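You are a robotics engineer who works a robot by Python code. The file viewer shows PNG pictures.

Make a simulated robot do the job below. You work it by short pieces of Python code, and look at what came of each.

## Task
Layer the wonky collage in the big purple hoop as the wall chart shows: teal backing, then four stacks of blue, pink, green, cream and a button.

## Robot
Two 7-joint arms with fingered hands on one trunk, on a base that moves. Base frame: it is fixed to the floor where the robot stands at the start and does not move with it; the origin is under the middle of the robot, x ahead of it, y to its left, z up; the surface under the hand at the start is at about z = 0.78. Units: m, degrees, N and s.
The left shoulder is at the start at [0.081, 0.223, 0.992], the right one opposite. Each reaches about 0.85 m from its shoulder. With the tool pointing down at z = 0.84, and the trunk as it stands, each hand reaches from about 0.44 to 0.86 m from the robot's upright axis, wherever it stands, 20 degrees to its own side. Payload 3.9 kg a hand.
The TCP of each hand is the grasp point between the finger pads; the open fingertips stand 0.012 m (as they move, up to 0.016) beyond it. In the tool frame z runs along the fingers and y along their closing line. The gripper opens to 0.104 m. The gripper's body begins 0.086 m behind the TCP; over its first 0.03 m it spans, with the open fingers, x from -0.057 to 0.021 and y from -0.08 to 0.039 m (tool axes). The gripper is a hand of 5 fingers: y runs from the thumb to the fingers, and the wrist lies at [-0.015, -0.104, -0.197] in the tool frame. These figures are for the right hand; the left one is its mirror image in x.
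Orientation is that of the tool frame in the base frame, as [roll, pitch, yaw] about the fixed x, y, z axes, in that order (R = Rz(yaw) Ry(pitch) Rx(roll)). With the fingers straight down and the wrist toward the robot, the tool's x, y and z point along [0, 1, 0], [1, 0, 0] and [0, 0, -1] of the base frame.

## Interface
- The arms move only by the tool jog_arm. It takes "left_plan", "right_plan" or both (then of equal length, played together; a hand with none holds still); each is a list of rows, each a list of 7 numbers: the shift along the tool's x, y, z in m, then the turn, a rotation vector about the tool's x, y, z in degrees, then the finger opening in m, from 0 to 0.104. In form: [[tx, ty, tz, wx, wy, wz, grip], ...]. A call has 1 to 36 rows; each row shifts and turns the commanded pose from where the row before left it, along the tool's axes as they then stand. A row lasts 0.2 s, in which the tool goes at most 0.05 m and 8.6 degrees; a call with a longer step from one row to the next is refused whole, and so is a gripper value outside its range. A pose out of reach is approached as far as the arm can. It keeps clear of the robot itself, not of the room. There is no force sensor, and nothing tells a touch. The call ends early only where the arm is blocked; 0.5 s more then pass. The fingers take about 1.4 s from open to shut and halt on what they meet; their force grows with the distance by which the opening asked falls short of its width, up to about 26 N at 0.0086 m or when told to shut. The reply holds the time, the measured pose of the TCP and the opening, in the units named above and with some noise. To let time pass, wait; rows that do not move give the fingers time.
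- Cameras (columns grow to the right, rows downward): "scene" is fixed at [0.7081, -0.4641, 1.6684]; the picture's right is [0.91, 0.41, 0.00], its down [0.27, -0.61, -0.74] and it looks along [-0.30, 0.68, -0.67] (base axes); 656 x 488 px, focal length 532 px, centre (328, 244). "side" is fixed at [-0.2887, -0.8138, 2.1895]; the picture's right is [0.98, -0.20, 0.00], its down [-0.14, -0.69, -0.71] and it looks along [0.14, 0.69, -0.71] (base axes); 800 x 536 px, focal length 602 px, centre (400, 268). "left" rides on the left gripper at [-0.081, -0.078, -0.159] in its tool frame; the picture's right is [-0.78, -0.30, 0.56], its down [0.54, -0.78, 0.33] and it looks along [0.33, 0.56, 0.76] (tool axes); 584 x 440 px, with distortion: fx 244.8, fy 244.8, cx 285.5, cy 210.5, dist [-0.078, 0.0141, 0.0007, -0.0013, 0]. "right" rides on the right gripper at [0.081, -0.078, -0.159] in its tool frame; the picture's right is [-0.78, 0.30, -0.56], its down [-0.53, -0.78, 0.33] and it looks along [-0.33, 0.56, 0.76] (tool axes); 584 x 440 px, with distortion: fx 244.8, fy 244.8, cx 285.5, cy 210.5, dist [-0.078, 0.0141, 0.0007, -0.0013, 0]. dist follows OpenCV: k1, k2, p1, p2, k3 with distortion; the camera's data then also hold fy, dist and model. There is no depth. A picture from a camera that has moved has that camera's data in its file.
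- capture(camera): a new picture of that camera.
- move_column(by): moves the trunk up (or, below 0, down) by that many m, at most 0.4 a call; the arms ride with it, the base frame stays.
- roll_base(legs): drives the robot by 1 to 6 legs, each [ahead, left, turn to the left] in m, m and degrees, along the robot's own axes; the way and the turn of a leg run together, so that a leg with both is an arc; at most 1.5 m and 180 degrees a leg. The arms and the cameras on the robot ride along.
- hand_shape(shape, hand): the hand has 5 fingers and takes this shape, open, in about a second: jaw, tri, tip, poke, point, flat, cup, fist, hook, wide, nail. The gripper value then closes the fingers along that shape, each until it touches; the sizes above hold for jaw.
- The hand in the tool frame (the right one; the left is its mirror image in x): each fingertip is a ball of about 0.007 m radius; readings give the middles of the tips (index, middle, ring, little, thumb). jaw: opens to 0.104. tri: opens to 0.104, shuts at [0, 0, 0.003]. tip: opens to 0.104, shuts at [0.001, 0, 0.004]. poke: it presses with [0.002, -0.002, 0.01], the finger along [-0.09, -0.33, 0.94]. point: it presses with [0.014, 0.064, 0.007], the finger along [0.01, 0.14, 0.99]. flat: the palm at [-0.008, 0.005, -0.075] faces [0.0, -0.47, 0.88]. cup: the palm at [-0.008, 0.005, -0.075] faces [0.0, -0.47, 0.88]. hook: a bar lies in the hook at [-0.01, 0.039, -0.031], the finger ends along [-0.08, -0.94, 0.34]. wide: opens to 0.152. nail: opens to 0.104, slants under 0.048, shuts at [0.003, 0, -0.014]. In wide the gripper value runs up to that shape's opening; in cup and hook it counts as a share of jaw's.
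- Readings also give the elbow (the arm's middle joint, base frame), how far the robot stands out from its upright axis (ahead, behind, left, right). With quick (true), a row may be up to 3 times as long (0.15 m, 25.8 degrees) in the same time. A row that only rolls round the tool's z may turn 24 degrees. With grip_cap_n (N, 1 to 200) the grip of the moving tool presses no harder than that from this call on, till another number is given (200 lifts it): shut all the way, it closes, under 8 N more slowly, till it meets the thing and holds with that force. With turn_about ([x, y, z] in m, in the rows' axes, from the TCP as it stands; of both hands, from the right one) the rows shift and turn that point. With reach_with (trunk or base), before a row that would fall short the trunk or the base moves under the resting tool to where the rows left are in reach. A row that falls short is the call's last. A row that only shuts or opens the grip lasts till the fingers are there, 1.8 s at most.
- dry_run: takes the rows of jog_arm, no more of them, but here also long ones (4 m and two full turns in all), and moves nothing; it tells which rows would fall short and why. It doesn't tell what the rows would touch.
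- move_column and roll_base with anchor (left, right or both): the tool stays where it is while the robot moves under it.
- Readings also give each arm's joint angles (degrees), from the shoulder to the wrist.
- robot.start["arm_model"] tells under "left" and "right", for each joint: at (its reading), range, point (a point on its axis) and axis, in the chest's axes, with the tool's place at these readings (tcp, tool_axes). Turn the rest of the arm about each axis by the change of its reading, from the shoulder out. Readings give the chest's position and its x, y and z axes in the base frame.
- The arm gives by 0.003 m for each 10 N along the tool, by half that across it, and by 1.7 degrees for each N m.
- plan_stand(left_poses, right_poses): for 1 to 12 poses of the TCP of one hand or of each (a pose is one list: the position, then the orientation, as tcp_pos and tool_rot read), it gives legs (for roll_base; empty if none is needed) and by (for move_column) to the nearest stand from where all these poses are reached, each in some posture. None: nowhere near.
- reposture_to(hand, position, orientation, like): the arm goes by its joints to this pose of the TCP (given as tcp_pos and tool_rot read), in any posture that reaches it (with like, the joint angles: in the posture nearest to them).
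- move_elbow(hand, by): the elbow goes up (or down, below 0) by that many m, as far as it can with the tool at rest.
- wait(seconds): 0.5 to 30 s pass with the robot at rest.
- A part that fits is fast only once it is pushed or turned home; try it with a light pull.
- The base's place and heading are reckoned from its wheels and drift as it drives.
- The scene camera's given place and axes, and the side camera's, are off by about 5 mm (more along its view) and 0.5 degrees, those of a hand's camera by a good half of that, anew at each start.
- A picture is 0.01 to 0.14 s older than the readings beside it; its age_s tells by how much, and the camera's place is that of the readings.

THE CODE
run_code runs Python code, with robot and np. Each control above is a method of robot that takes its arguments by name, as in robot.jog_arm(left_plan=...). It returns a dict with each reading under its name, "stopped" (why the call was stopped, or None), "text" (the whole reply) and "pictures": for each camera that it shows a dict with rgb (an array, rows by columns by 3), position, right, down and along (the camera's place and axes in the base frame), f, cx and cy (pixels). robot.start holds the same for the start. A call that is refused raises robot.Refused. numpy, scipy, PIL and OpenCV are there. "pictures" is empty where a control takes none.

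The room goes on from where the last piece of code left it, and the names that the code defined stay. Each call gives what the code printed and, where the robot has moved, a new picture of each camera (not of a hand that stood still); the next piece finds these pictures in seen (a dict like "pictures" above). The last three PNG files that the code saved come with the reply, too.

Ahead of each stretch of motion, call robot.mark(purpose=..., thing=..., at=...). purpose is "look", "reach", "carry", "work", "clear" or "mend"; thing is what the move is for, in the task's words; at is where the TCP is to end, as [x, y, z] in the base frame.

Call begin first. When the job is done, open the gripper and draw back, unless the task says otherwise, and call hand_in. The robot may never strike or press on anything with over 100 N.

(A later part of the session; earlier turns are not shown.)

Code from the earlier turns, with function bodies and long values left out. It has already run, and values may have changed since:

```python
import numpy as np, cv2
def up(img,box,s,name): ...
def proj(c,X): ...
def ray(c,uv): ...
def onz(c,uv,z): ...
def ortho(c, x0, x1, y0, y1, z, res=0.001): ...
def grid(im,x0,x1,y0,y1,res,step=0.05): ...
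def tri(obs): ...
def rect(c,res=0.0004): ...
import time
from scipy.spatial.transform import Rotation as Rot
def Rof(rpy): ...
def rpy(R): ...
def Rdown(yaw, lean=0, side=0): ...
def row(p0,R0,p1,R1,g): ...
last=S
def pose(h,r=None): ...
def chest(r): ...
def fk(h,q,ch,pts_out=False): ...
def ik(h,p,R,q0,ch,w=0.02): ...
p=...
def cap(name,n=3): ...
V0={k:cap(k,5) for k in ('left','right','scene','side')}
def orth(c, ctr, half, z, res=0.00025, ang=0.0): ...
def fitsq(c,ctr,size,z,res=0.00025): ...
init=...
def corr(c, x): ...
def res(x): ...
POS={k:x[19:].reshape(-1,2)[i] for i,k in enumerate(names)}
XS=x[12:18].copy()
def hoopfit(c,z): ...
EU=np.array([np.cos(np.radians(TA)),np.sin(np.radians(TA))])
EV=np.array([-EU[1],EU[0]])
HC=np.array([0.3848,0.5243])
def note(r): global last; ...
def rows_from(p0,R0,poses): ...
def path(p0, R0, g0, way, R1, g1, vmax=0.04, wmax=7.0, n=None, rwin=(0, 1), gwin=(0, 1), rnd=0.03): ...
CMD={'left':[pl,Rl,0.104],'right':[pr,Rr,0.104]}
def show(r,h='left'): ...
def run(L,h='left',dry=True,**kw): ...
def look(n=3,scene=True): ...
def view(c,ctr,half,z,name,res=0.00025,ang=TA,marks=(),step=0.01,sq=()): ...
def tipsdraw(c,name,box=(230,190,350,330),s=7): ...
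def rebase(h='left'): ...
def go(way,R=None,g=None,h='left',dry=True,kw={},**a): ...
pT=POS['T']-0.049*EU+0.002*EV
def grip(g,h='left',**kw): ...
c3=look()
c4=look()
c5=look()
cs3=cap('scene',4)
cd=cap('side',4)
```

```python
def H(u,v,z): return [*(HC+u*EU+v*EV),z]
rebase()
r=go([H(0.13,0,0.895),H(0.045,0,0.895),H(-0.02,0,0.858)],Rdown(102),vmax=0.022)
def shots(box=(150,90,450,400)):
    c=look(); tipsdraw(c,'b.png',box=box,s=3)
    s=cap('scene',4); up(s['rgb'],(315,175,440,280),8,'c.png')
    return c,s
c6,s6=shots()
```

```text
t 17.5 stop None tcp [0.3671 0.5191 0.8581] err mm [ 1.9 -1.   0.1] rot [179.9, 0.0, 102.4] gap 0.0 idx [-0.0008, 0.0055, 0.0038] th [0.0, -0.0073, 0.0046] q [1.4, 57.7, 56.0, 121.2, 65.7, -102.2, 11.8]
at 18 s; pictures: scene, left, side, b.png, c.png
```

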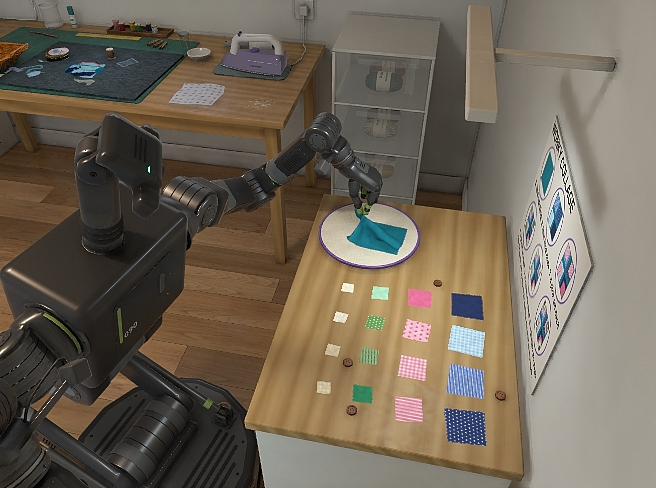

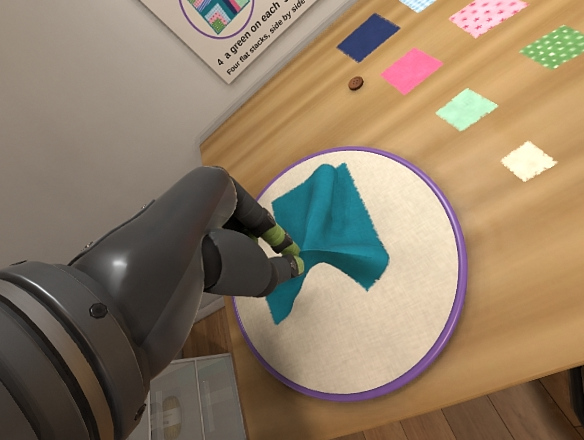

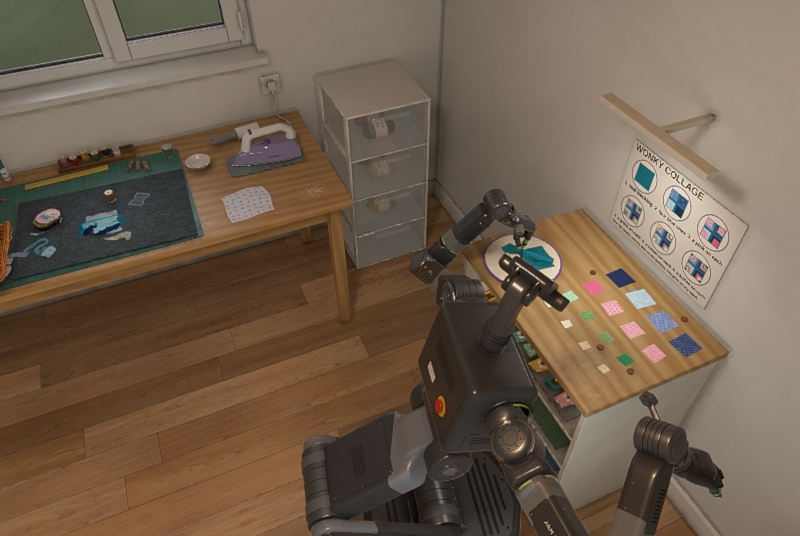

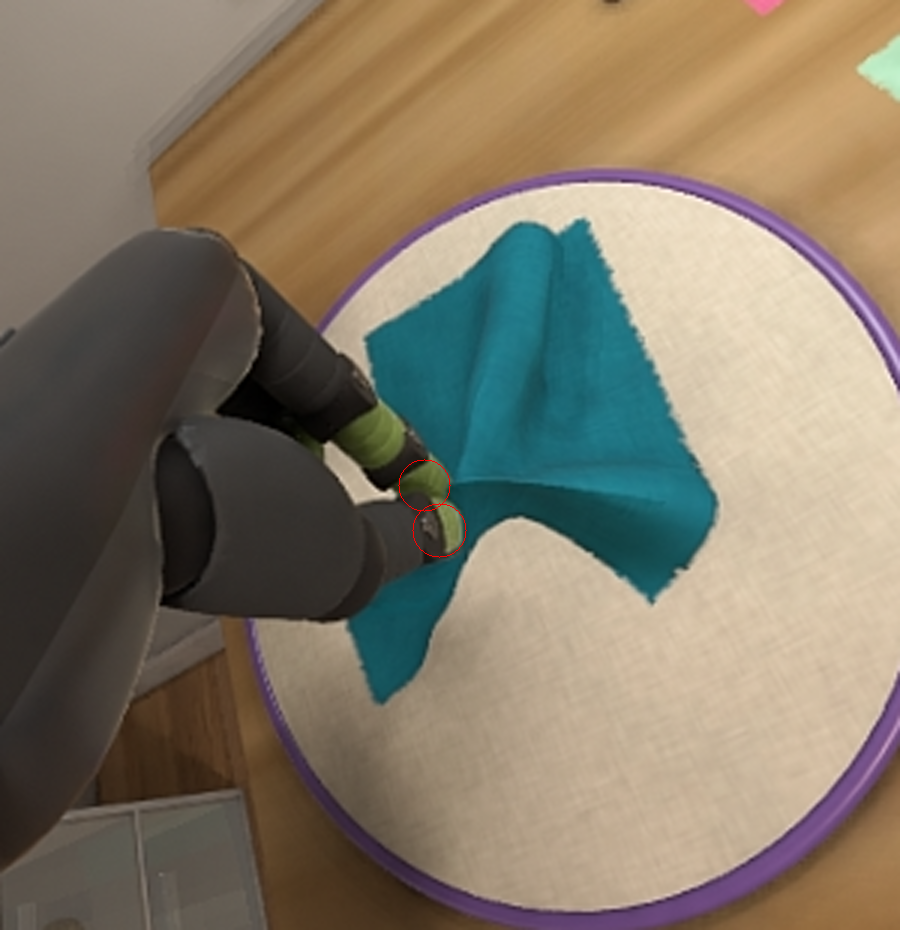

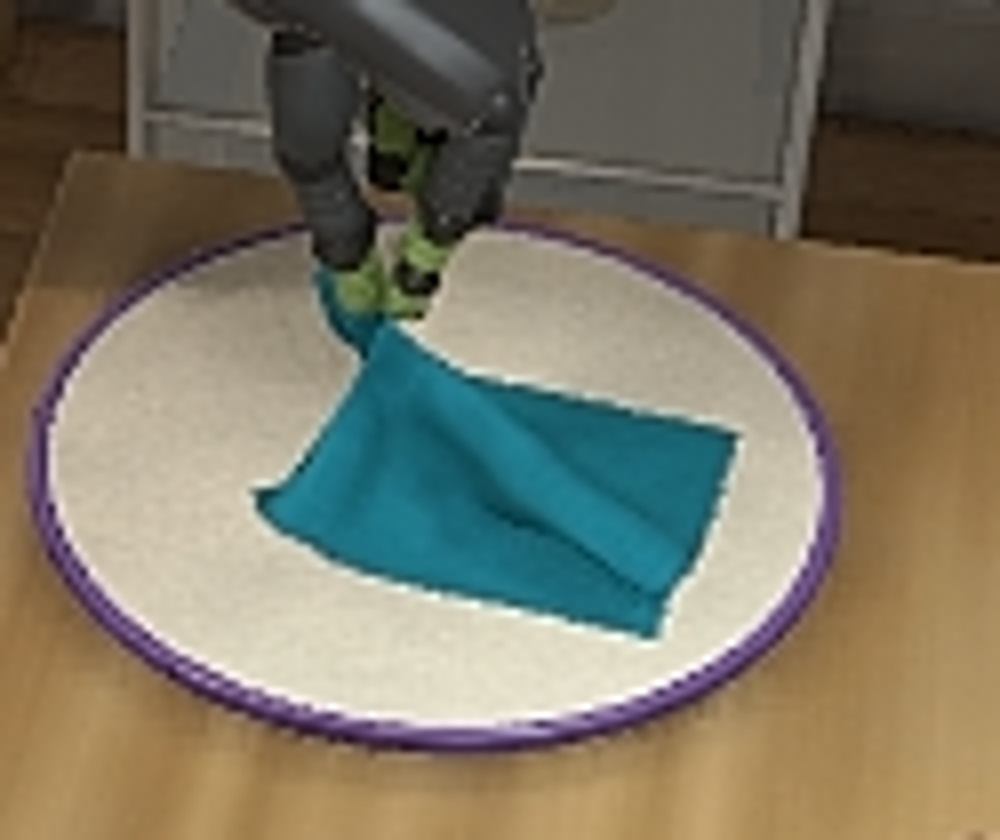

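```python
ZH=0.789
view(c6,HC,(0.14,0.14),ZH,'a.png',res=0.0003,sq=[(*HC,12,0.161)],marks=[c6['tcp']],step=0.02)
view(corr(s6,XS),HC,(0.14,0.14),0.7905,'b.png',res=0.0003,sq=[(*HC,12,0.161)],marks=[c6['tcp']],step=0.02)
for z in (0.786,0.788,0.79): print(z,hoopfit(c6,z),hoopfit(V0['left'],z))
for k in ('b1','p1','g1','c1'): print(k,POS[k].round(4),[fitsq(c,POS[k],init[k][2],0.78).round(4) for c in (V0['left'],c6)])
```

```text
0.786 (array([0.3863, 0.5272, 0.125 ]), 67, np.float64(0.0002)) (array([0.3857, 0.5273, 0.1247]), 95, np.float64(0.0002))
0.788 (array([0.3856, 0.5263, 0.1239]), 66, np.float64(0.0001)) (array([0.3851, 0.5263, 0.1241]), 92, np.float64(0.0002))
0.79 (array([0.3849, 0.5254, 0.1228]), 67, np.float64(0.0001)) (array([0.3844, 0.5253, 0.1234]), 92, np.float64(0.0002))
b1 [0.6695 0.3873] [array([ 0.6718,  0.3896, 14.293 ,  0.0687]), array([ 0.6717,  0.3891, 14.131 ,  0.0688])]
p1 [0.5667 0.3658] [array([ 0.5684,  0.3674, 15.2413,  0.052 ]), array([ 0.5682,  0.3673, 14.8867,  0.0517])]
g1 [0.4804 0.3442] [array([ 0.4819,  0.3455, 17.3444,  0.0371]), array([ 0.4819,  0.3455, 17.2537,  0.0371])]
c1 [0.4068 0.3293] [array([ 0.408 ,  0.3302, 13.2824,  0.0262]), array([ 0.4081,  0.3303, 13.4442,  0.0263])]
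at 18 s; pictures: a.png, b.png
```

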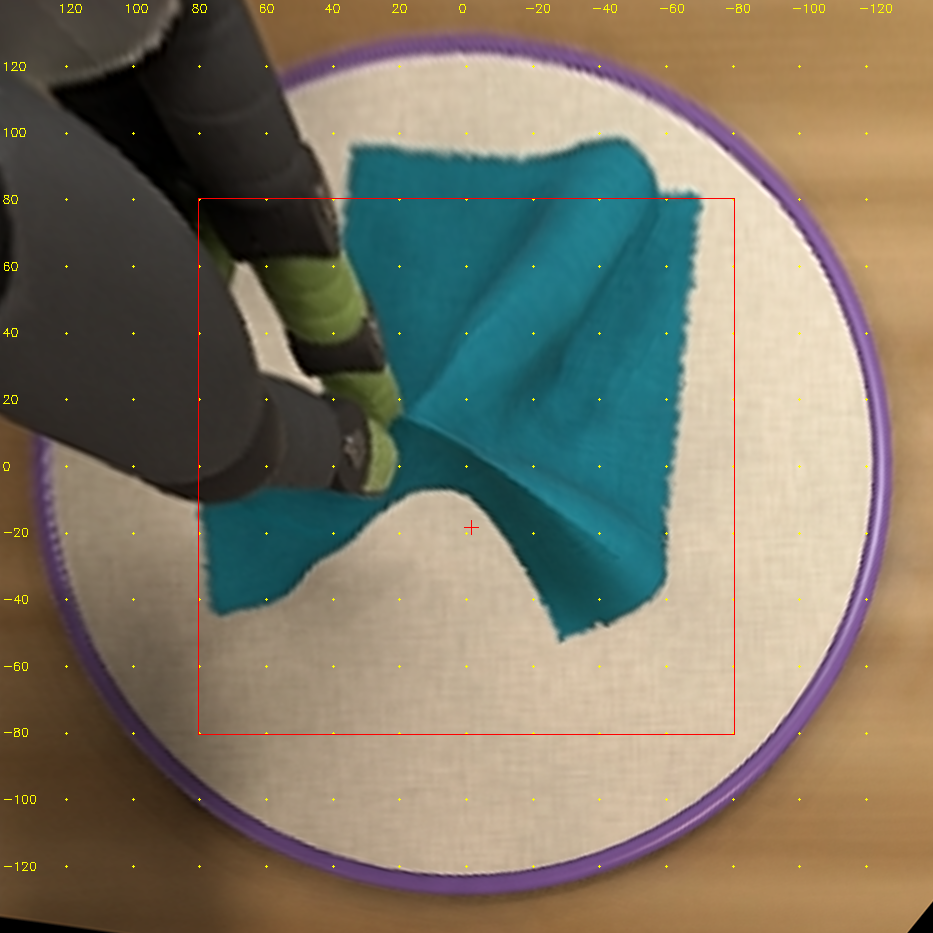

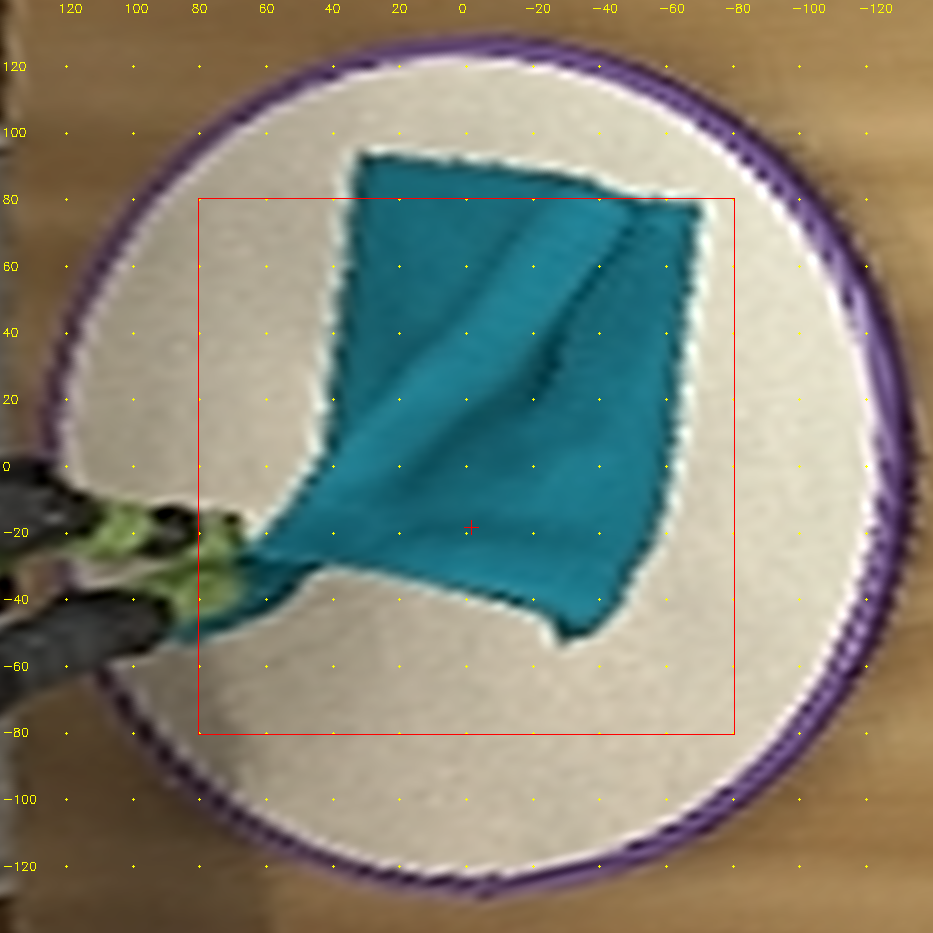

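```python
HC=np.array([0.3854,0.5263]); ZH=0.788; ZT=0.780
rebase()
r=go([H(-0.026,0.008,0.825)],n=6)
c7,s7=shots()
view(c7,HC,(0.14,0.14),ZH,'a.png',res=0.0003,sq=[(*HC,12,0.161)],marks=[c7['tcp']],step=0.02)
```

```text
t 19.1 stop None tcp [0.3592 0.5283 0.8233] err mm [ 0.9 -0.4 -1.7] rot [179.8, 0.0, 102.3] gap 0.0 idx [-0.0008, 0.0055, 0.0038] th [0.0, -0.0073, 0.0046] q [-1.5, 51.9, 57.2, 121.3, 62.5, -99.6, 6.6]
at 19 s; pictures: scene, left, side, b.png, c.png, a.png
```

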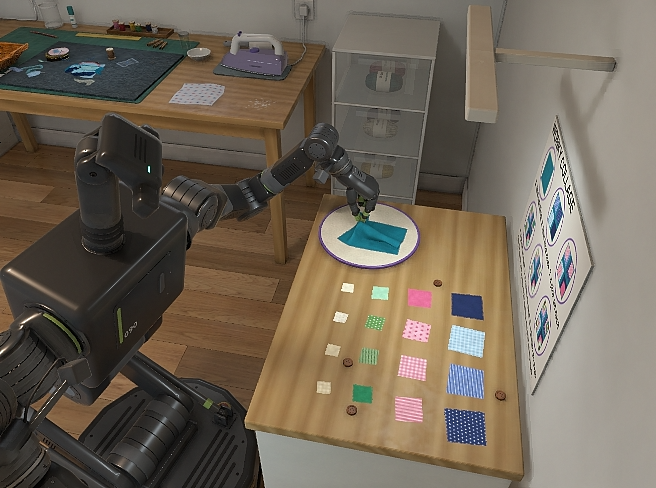

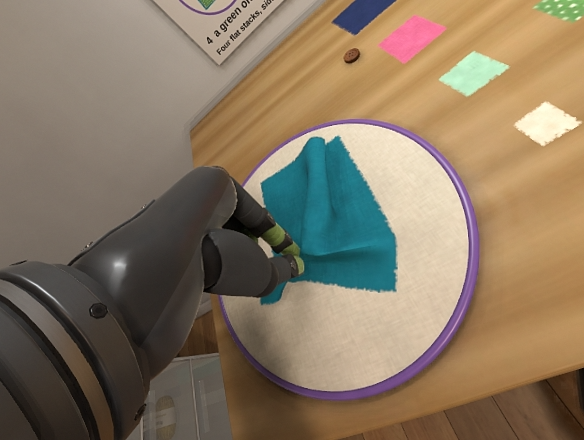

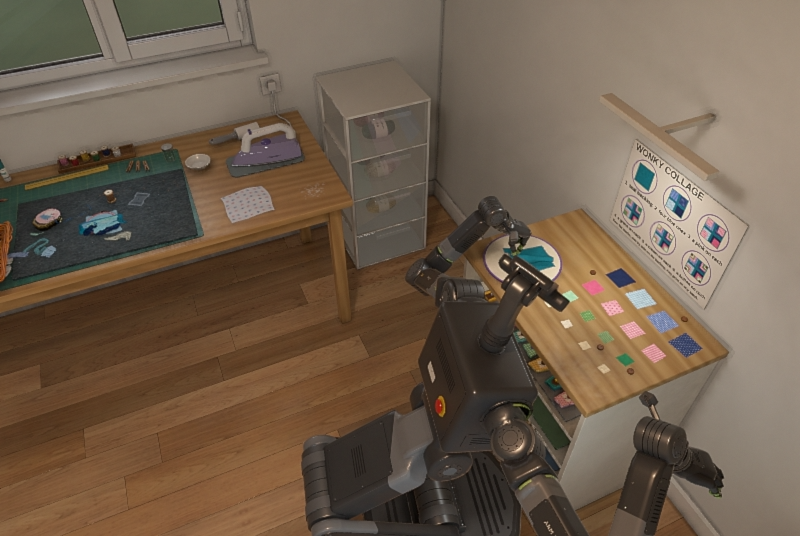

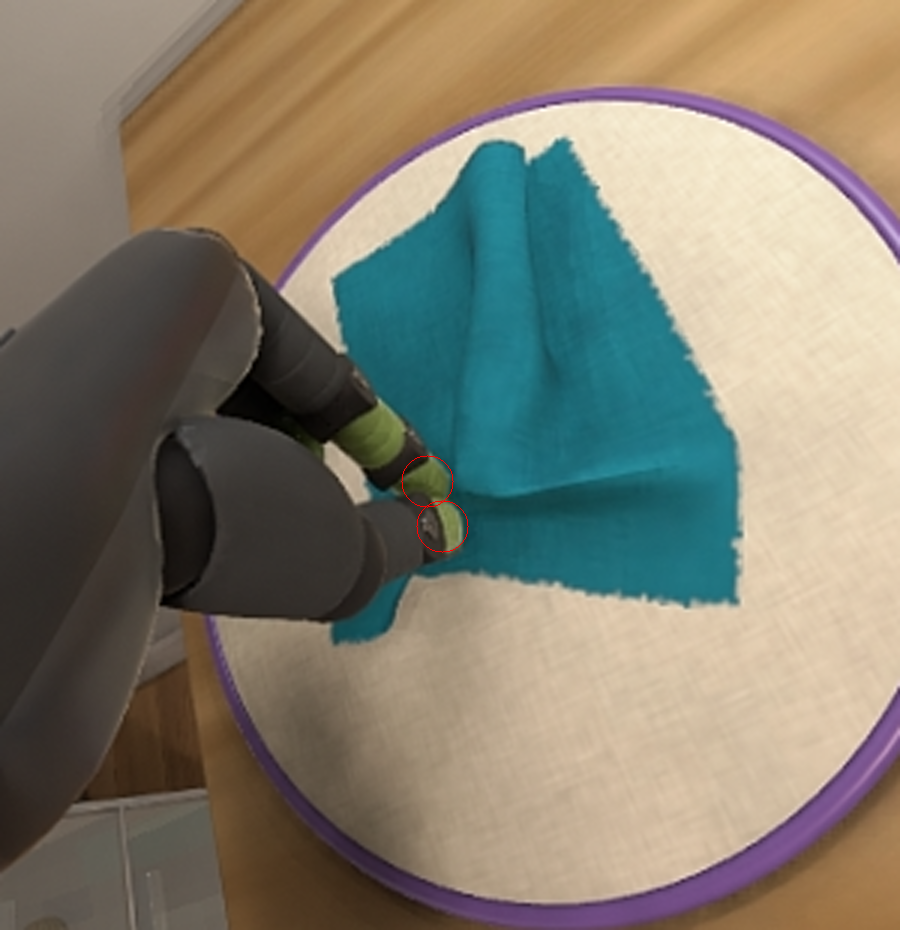

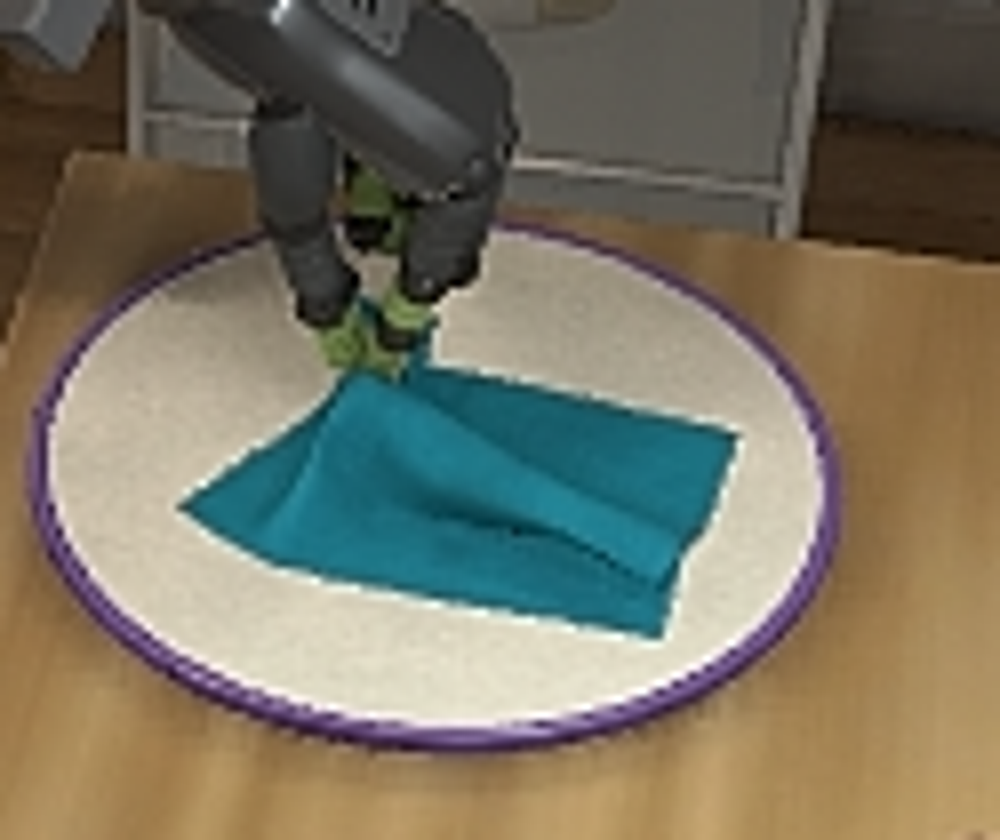

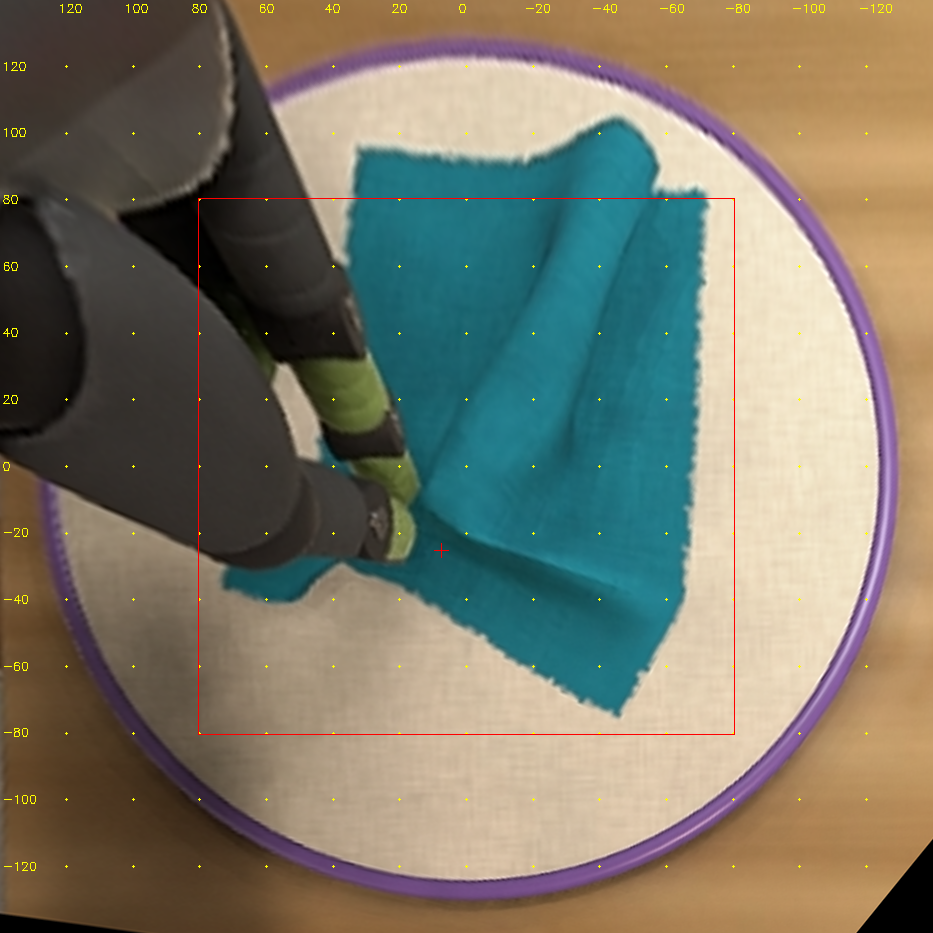

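```python
rebase()
r=go([H(-0.042,0.008,0.812)],n=4)
robot.mark(purpose='clear',thing='teal backing',at=H(-0.04,0.008,0.86))
r=grip(0.03)
r=go([H(-0.042,0.008,0.86)],g=0.03,n=4)
c8,s8=shots()
view(c8,HC,(0.14,0.14),ZH,'a.png',res=0.0003,sq=[(*HC,12,0.161)],marks=[c8['tcp']],step=0.02)
```

```text
t 20.3 stop None tcp [0.3409 0.5255 0.8128] err mm [-1.8  0.1  0.8] rot [179.8, -0.1, 102.4] gap 0.0 idx [-0.0008, 0.0055, 0.0038] th [0.0, -0.0073, 0.0046] q [-3.6, 48.1, 60.1, 123.9, 62.2, -100.4, 4.6]
t 21.7 stop None tcp [0.3412 0.5256 0.8129] err mm [-1.5  0.2  0.9] rot [179.8, -0.1, 102.4] gap 0.0303 idx [0.0001, 0.023, 0.004] th [-0.0004, -0.0235, 0.0031] q [-3.5, 48.1, 60.0, 123.8, 62.2, -100.3, 4.6]
t 23.1 stop None tcp [0.3397 0.5247 0.861 ] err mm [-3.  -0.7  1. ] rot [179.9, 0.0, 102.4] gap 0.0302 idx [0.0002, 0.022, 0.0039] th [-0.0004, -0.0235, 0.0031] q [-9.3, 57.2, 66.6, 122.9, 70.4, -100.5, 10.8]
at 23 s; pictures: scene, left, side, b.png, c.png, a.png
```

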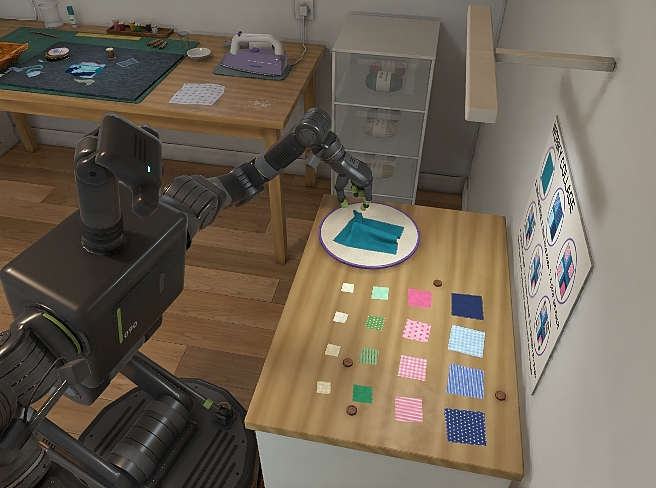

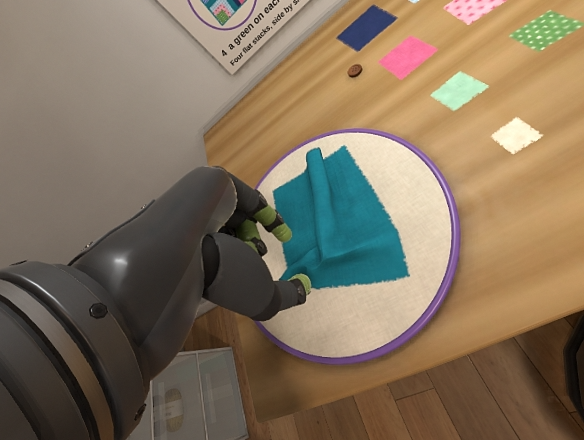

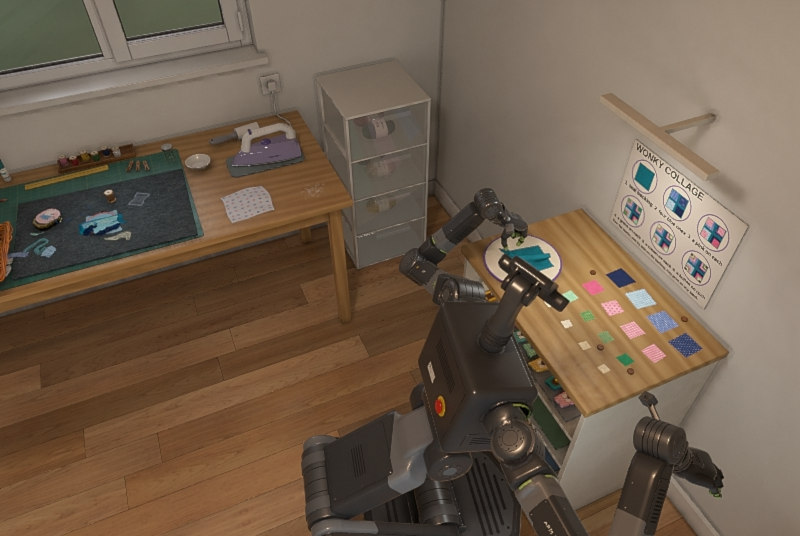

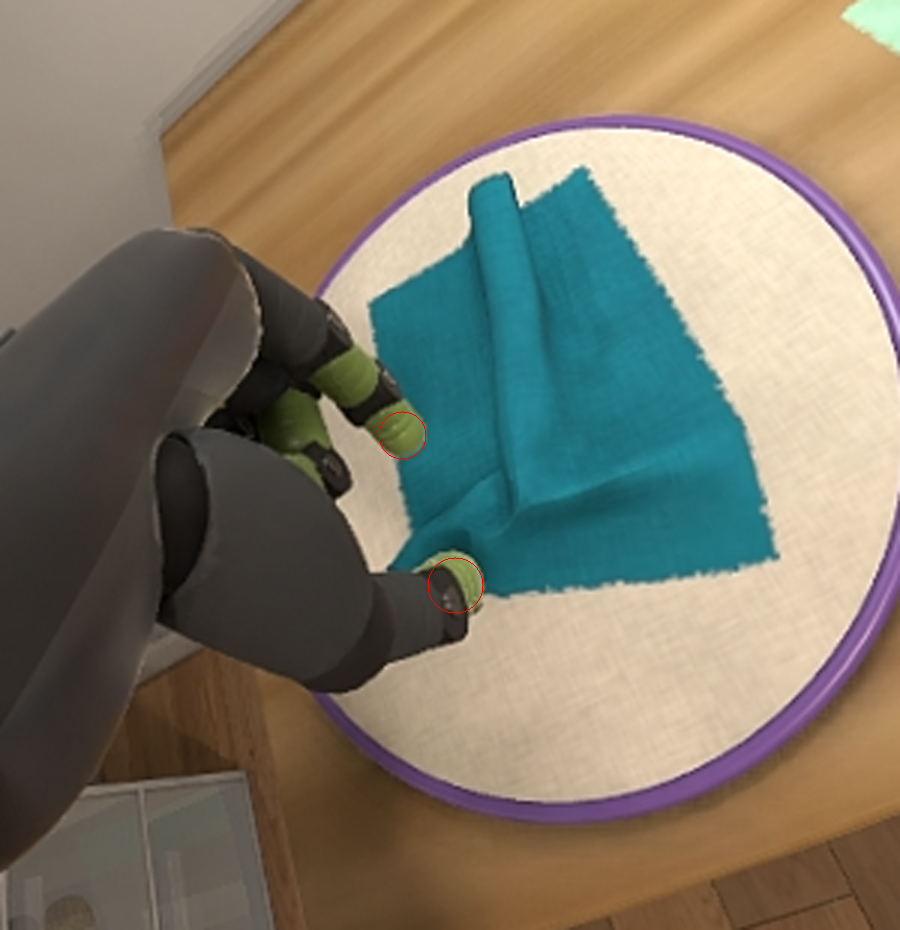

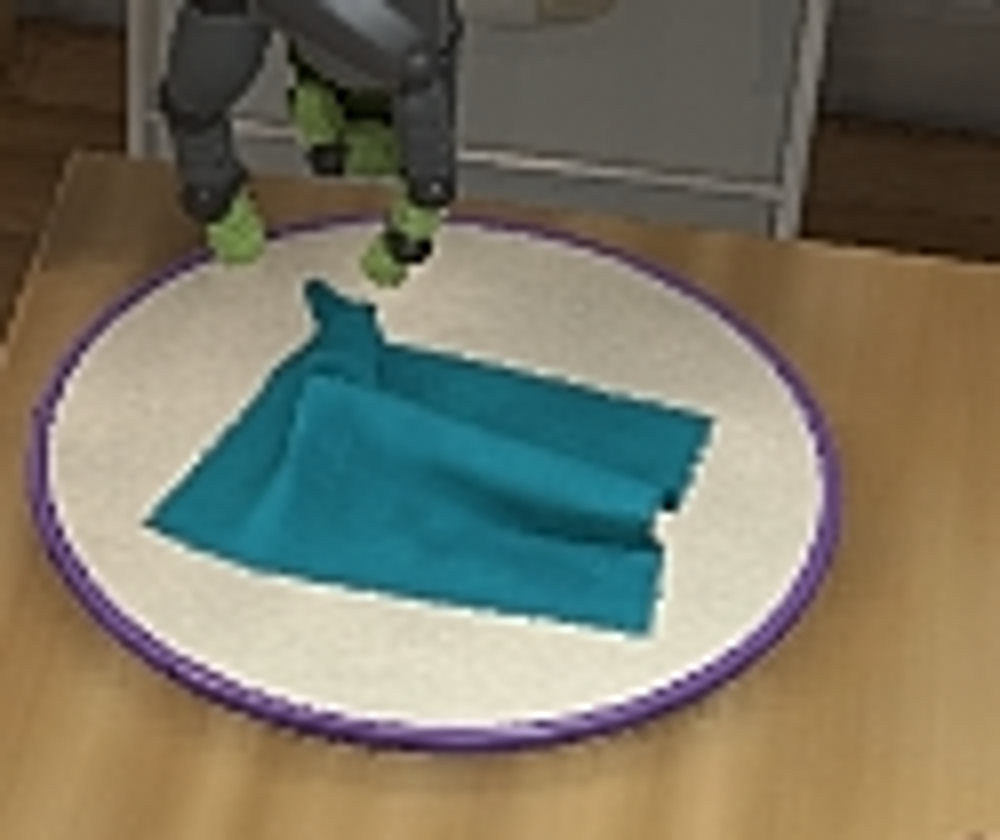

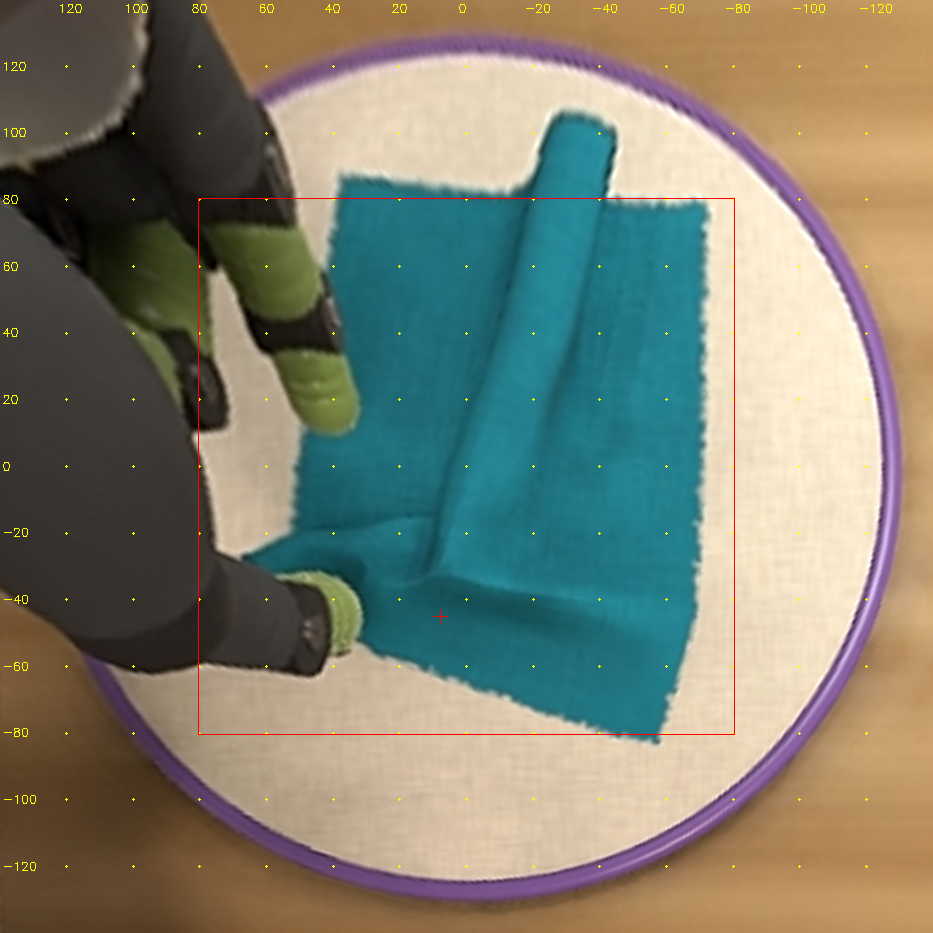

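```python
import re,json
def drytips(rw):
    d=robot.dry_run(left_plan=[rw]); m=re.search(r'left fingertips at the last pose[^:]*: (\[\[.*?\]\])',d['text']); return np.array(json.loads(m.group(1)))
def cmdpose(n=5):
    p,R=pose('left'); tips=np.array(last['left_fingertips']); E=[]
    for i in range(n):
        dw=np.full(3,(i-(n-1)/2)/n*0.001)
        T=drytips([float(v) for v in R.T@dw]+[0,0,0,CMD['left'][2]])
        E.append(T-dw-(p+tips@R.T))
    return np.mean(E,0)
t0=time.time(); print((cmdpose()*1000).round(1),time.time()-t0)
print(((CMD['left'][0]-pose('left')[0])*1000).round(1))
print(robot.dry_run(left_plan=[[0,0,0,0,0,0,0.03]]))
```

```text
[[ 1.   0.4 -0.3]
 [ 1.1  1.2 -0.9]
 [ 0.9  0.6 -0.1]
 [ 0.5  0.8 -0.6]
 [ 1.4  1.3 -0.3]] 0.6163954734802246
[ 3.   0.7 -1. ]
{'stopped': None, 'text': 'every row is in reach\nleft fingertips at the last pose, as now bent (base frame): [[0.362, 0.53, 0.857], [0.335, 0.533, 0.908], [0.328, 0.549, 0.916], [0.325, 0.559, 0.923], [0.318, 0.521, 0.858]]', 'every row is in reach': '', 'left fingertips at the last pose, as now bent (base frame)': [[0.362, 0.53, 0.857], [0.335, 0.533, 0.908], [0.328, 0.549, 0.916], [0.325, 0.559, 0.923], [0.318, 0.521, 0.858]], 'pictures': {}}
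at 23 s; pictures: scene, side
```

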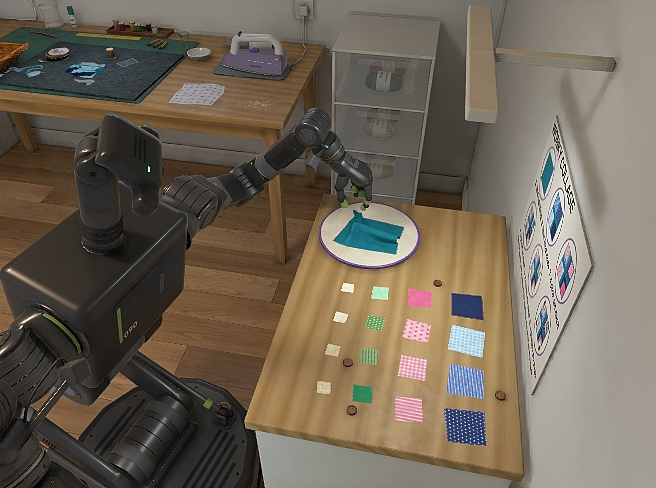

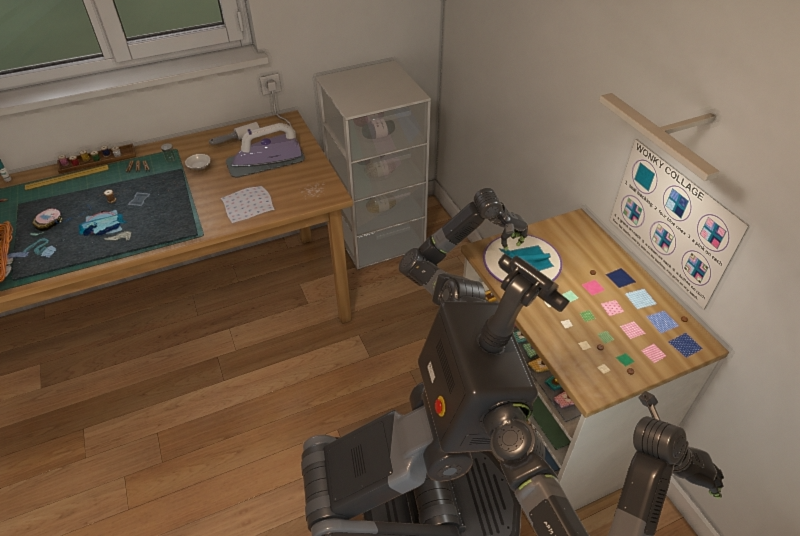

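```python
def sync():
    g=CMD['left'][2]; T0=drytips([0,0,0,0,0,0,g])
    ax=[]
    for i in range(3):
        rw=[0,0,0,0,0,0,g]; rw[i]=3.0; ax.append((drytips(rw)-T0).mean(0)/3.0)
    U,_,Vt=np.linalg.svd(np.array(ax).T); R=U@Vt
    tips=np.array(last['left_fingertips']); E=[]; n=4
    for i in range(n):
        dw=np.full(3,(i-(n-1)/2)/n*0.001)
        E.append(drytips([float(v) for v in R.T@dw]+[0,0,0,g])-dw-tips@R.T)
    p=np.mean(E,(0,1))
    print('sync: cmd-mine mm',((p-CMD['left'][0])*1000).round(1),'meas-cmd',((pose('left')[0]-p)*1000).round(1),'rpy',rpy(R).round(2))
    CMD['left'][0]=p; CMD['left'][1]=R
sync()
def two(th,ix,z):
    th=np.array(th)/1000; ix=np.array(ix)/1000; m=(th+ix)/2; d=ix-th
    return np.array(H(m[0],m[1],z)),Rdown(102+np.degrees(np.arctan2(d[1],d[0]))),float(np.clip(np.linalg.norm(d)-0.0145,0,0.104))
ZC=0.7995  # TCP height at which the tips touch one layer in the hoop
robot.mark(purpose='mend',thing='teal backing',at=list(two((-68,-30),(30,-60),ZC)[0]))
p,R,g=two((-57.8,-12.5),(28.6,-50.2),0.806)
r=go([p+[0,0,0.035],p],R,g,n=9,rwin=(0,0.7),gwin=(0,0.5))
r=go([p+[0,0,ZC-0.0015-0.806]],n=2)
c9,s9=shots()
view(c9,HC,(0.14,0.14),ZH,'a.png',res=0.0003,sq=[(*HC,12,0.161)],marks=[c9['tcp']],step=0.02)
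```

```text
Traceback (most recent call last):
  File "code24", line 15, in <module>
    sync()
    ~~~~^^
  File "code24", line 6, in sync
    rw=[0,0,0,0,0,0,g]; rw[i]=3.0; ax.append((drytips(rw)-T0).mean(0)/3.0)
                                              ~~~~~~~^^^^
  File "code23", line 4, in drytips
    d=robot.dry_run(left_plan=[rw]); m=re.search(r'left fingertips at the last pose[^:]*: (\[\[.*?\]\])',d['text']); return np.array(json.loads(m.group(1)))
Refused: 3.0 is not a number from -1.5 to 1.5
at 23 s; pictures: scene, side
```

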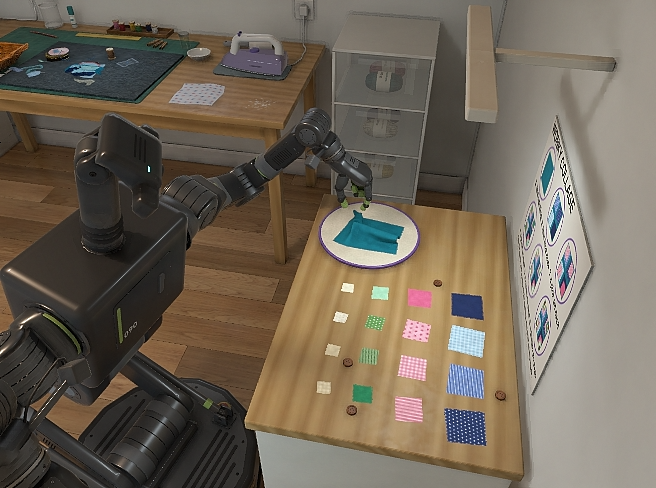

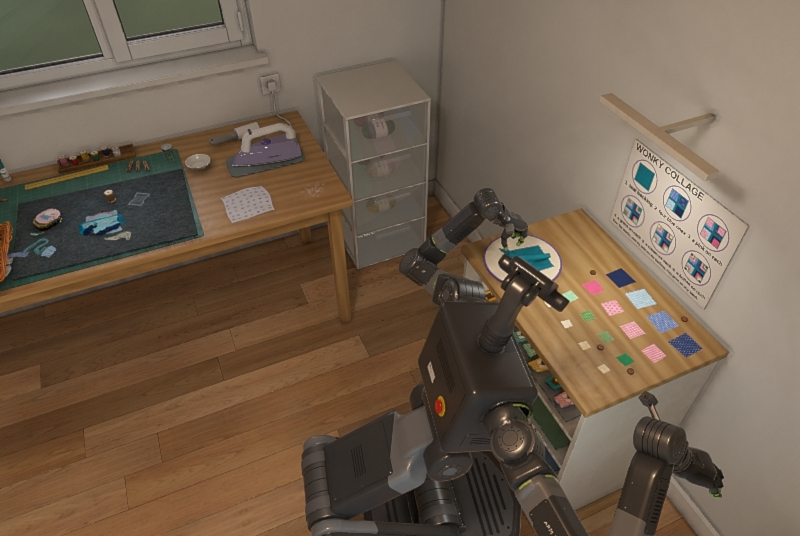

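```python
def sync(axes=True):
    g=CMD['left'][2]; R=CMD['left'][1]
    if axes:
        T0=drytips([0,0,0,0,0,0,g]); ax=[]
        for i in range(3):
            rw=[0,0,0,0,0,0,g]; rw[i]=1.0; ax.append((drytips(rw)-T0).mean(0))
        U,_,Vt=np.linalg.svd(np.array(ax).T); R=U@Vt
        assert np.degrees(Rot.from_matrix(R.T@pose('left')[1]).magnitude())<2
    tips=np.array(last['left_fingertips']); E=[]; n=4
    for i in range(n):
        dw=np.full(3,(i-(n-1)/2)/n*0.001)
        E.append(drytips([float(v) for v in R.T@dw]+[0,0,0,g])-dw-tips@R.T)
    p=np.mean(E,(0,1))
    print('sync: cmd-mine mm',((p-CMD['left'][0])*1000).round(1),'meas-cmd',((pose('left')[0]-p)*1000).round(1),'rpy',rpy(R).round(2))
    CMD['left'][0]=p; CMD['left'][1]=R
sync()
def two(th,ix,z):
    th=np.array(th)/1000; ix=np.array(ix)/1000; m=(th+ix)/2; d=ix-th
    return np.array(H(m[0],m[1],z)),Rdown(102+np.degrees(np.arctan2(d[1],d[0]))),float(np.clip(np.linalg.norm(d)-0.0145,0,0.104))
ZC=0.7995  # TCP height at which the tips touch one layer in the hoop
robot.mark(purpose='mend',thing='teal backing',at=[float(v) for v in two((-68,-30),(30,-60),ZC)[0]])
p,R,g=two((-57.8,-12.5),(28.6,-50.2),0.806)
r=go([p+[0,0,0.035],p],R,g,n=9,rwin=(0,0.7),gwin=(0,0.5))
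r=go([p+[0,0,ZC-0.0015-0.806]],n=2)
c9,s9=shots()
view(c9,HC,(0.14,0.14),ZH,'a.png',res=0.0003,sq=[(*HC,12,0.161)],marks=[c9['tcp']],step=0.02)
```

```text
sync: cmd-mine mm [-1.9  0.1  0.7] meas-cmd [-1.  -0.8  0.3] rpy [1.7976e+02 1.5000e-01 1.0208e+02]
t 25.3 stop None tcp [0.3788 0.4924 0.8075] err mm [ 1.2 -0.2  1.5] rot [-179.8, 0.0, 78.2] gap 0.0817 idx [-0.0001, 0.0474, 0.0036] th [-0.0001, -0.0483, 0.0024] q [-8.3, 57.1, 53.5, 117.1, 78.1, -89.1, -9.9]
t 26.2 stop None tcp [0.3783 0.4922 0.8015] err mm [ 0.7 -0.4  3.5] rot [179.8, -0.1, 78.3] gap 0.0802 idx [-0.0001, 0.0474, 0.0036] th [-0.0001, -0.0483, 0.0024] q [-8.6, 56.2, 53.0, 117.1, 77.4, -88.2, -10.6]
at 26 s; pictures: scene, left, side, b.png, c.png, a.png
```

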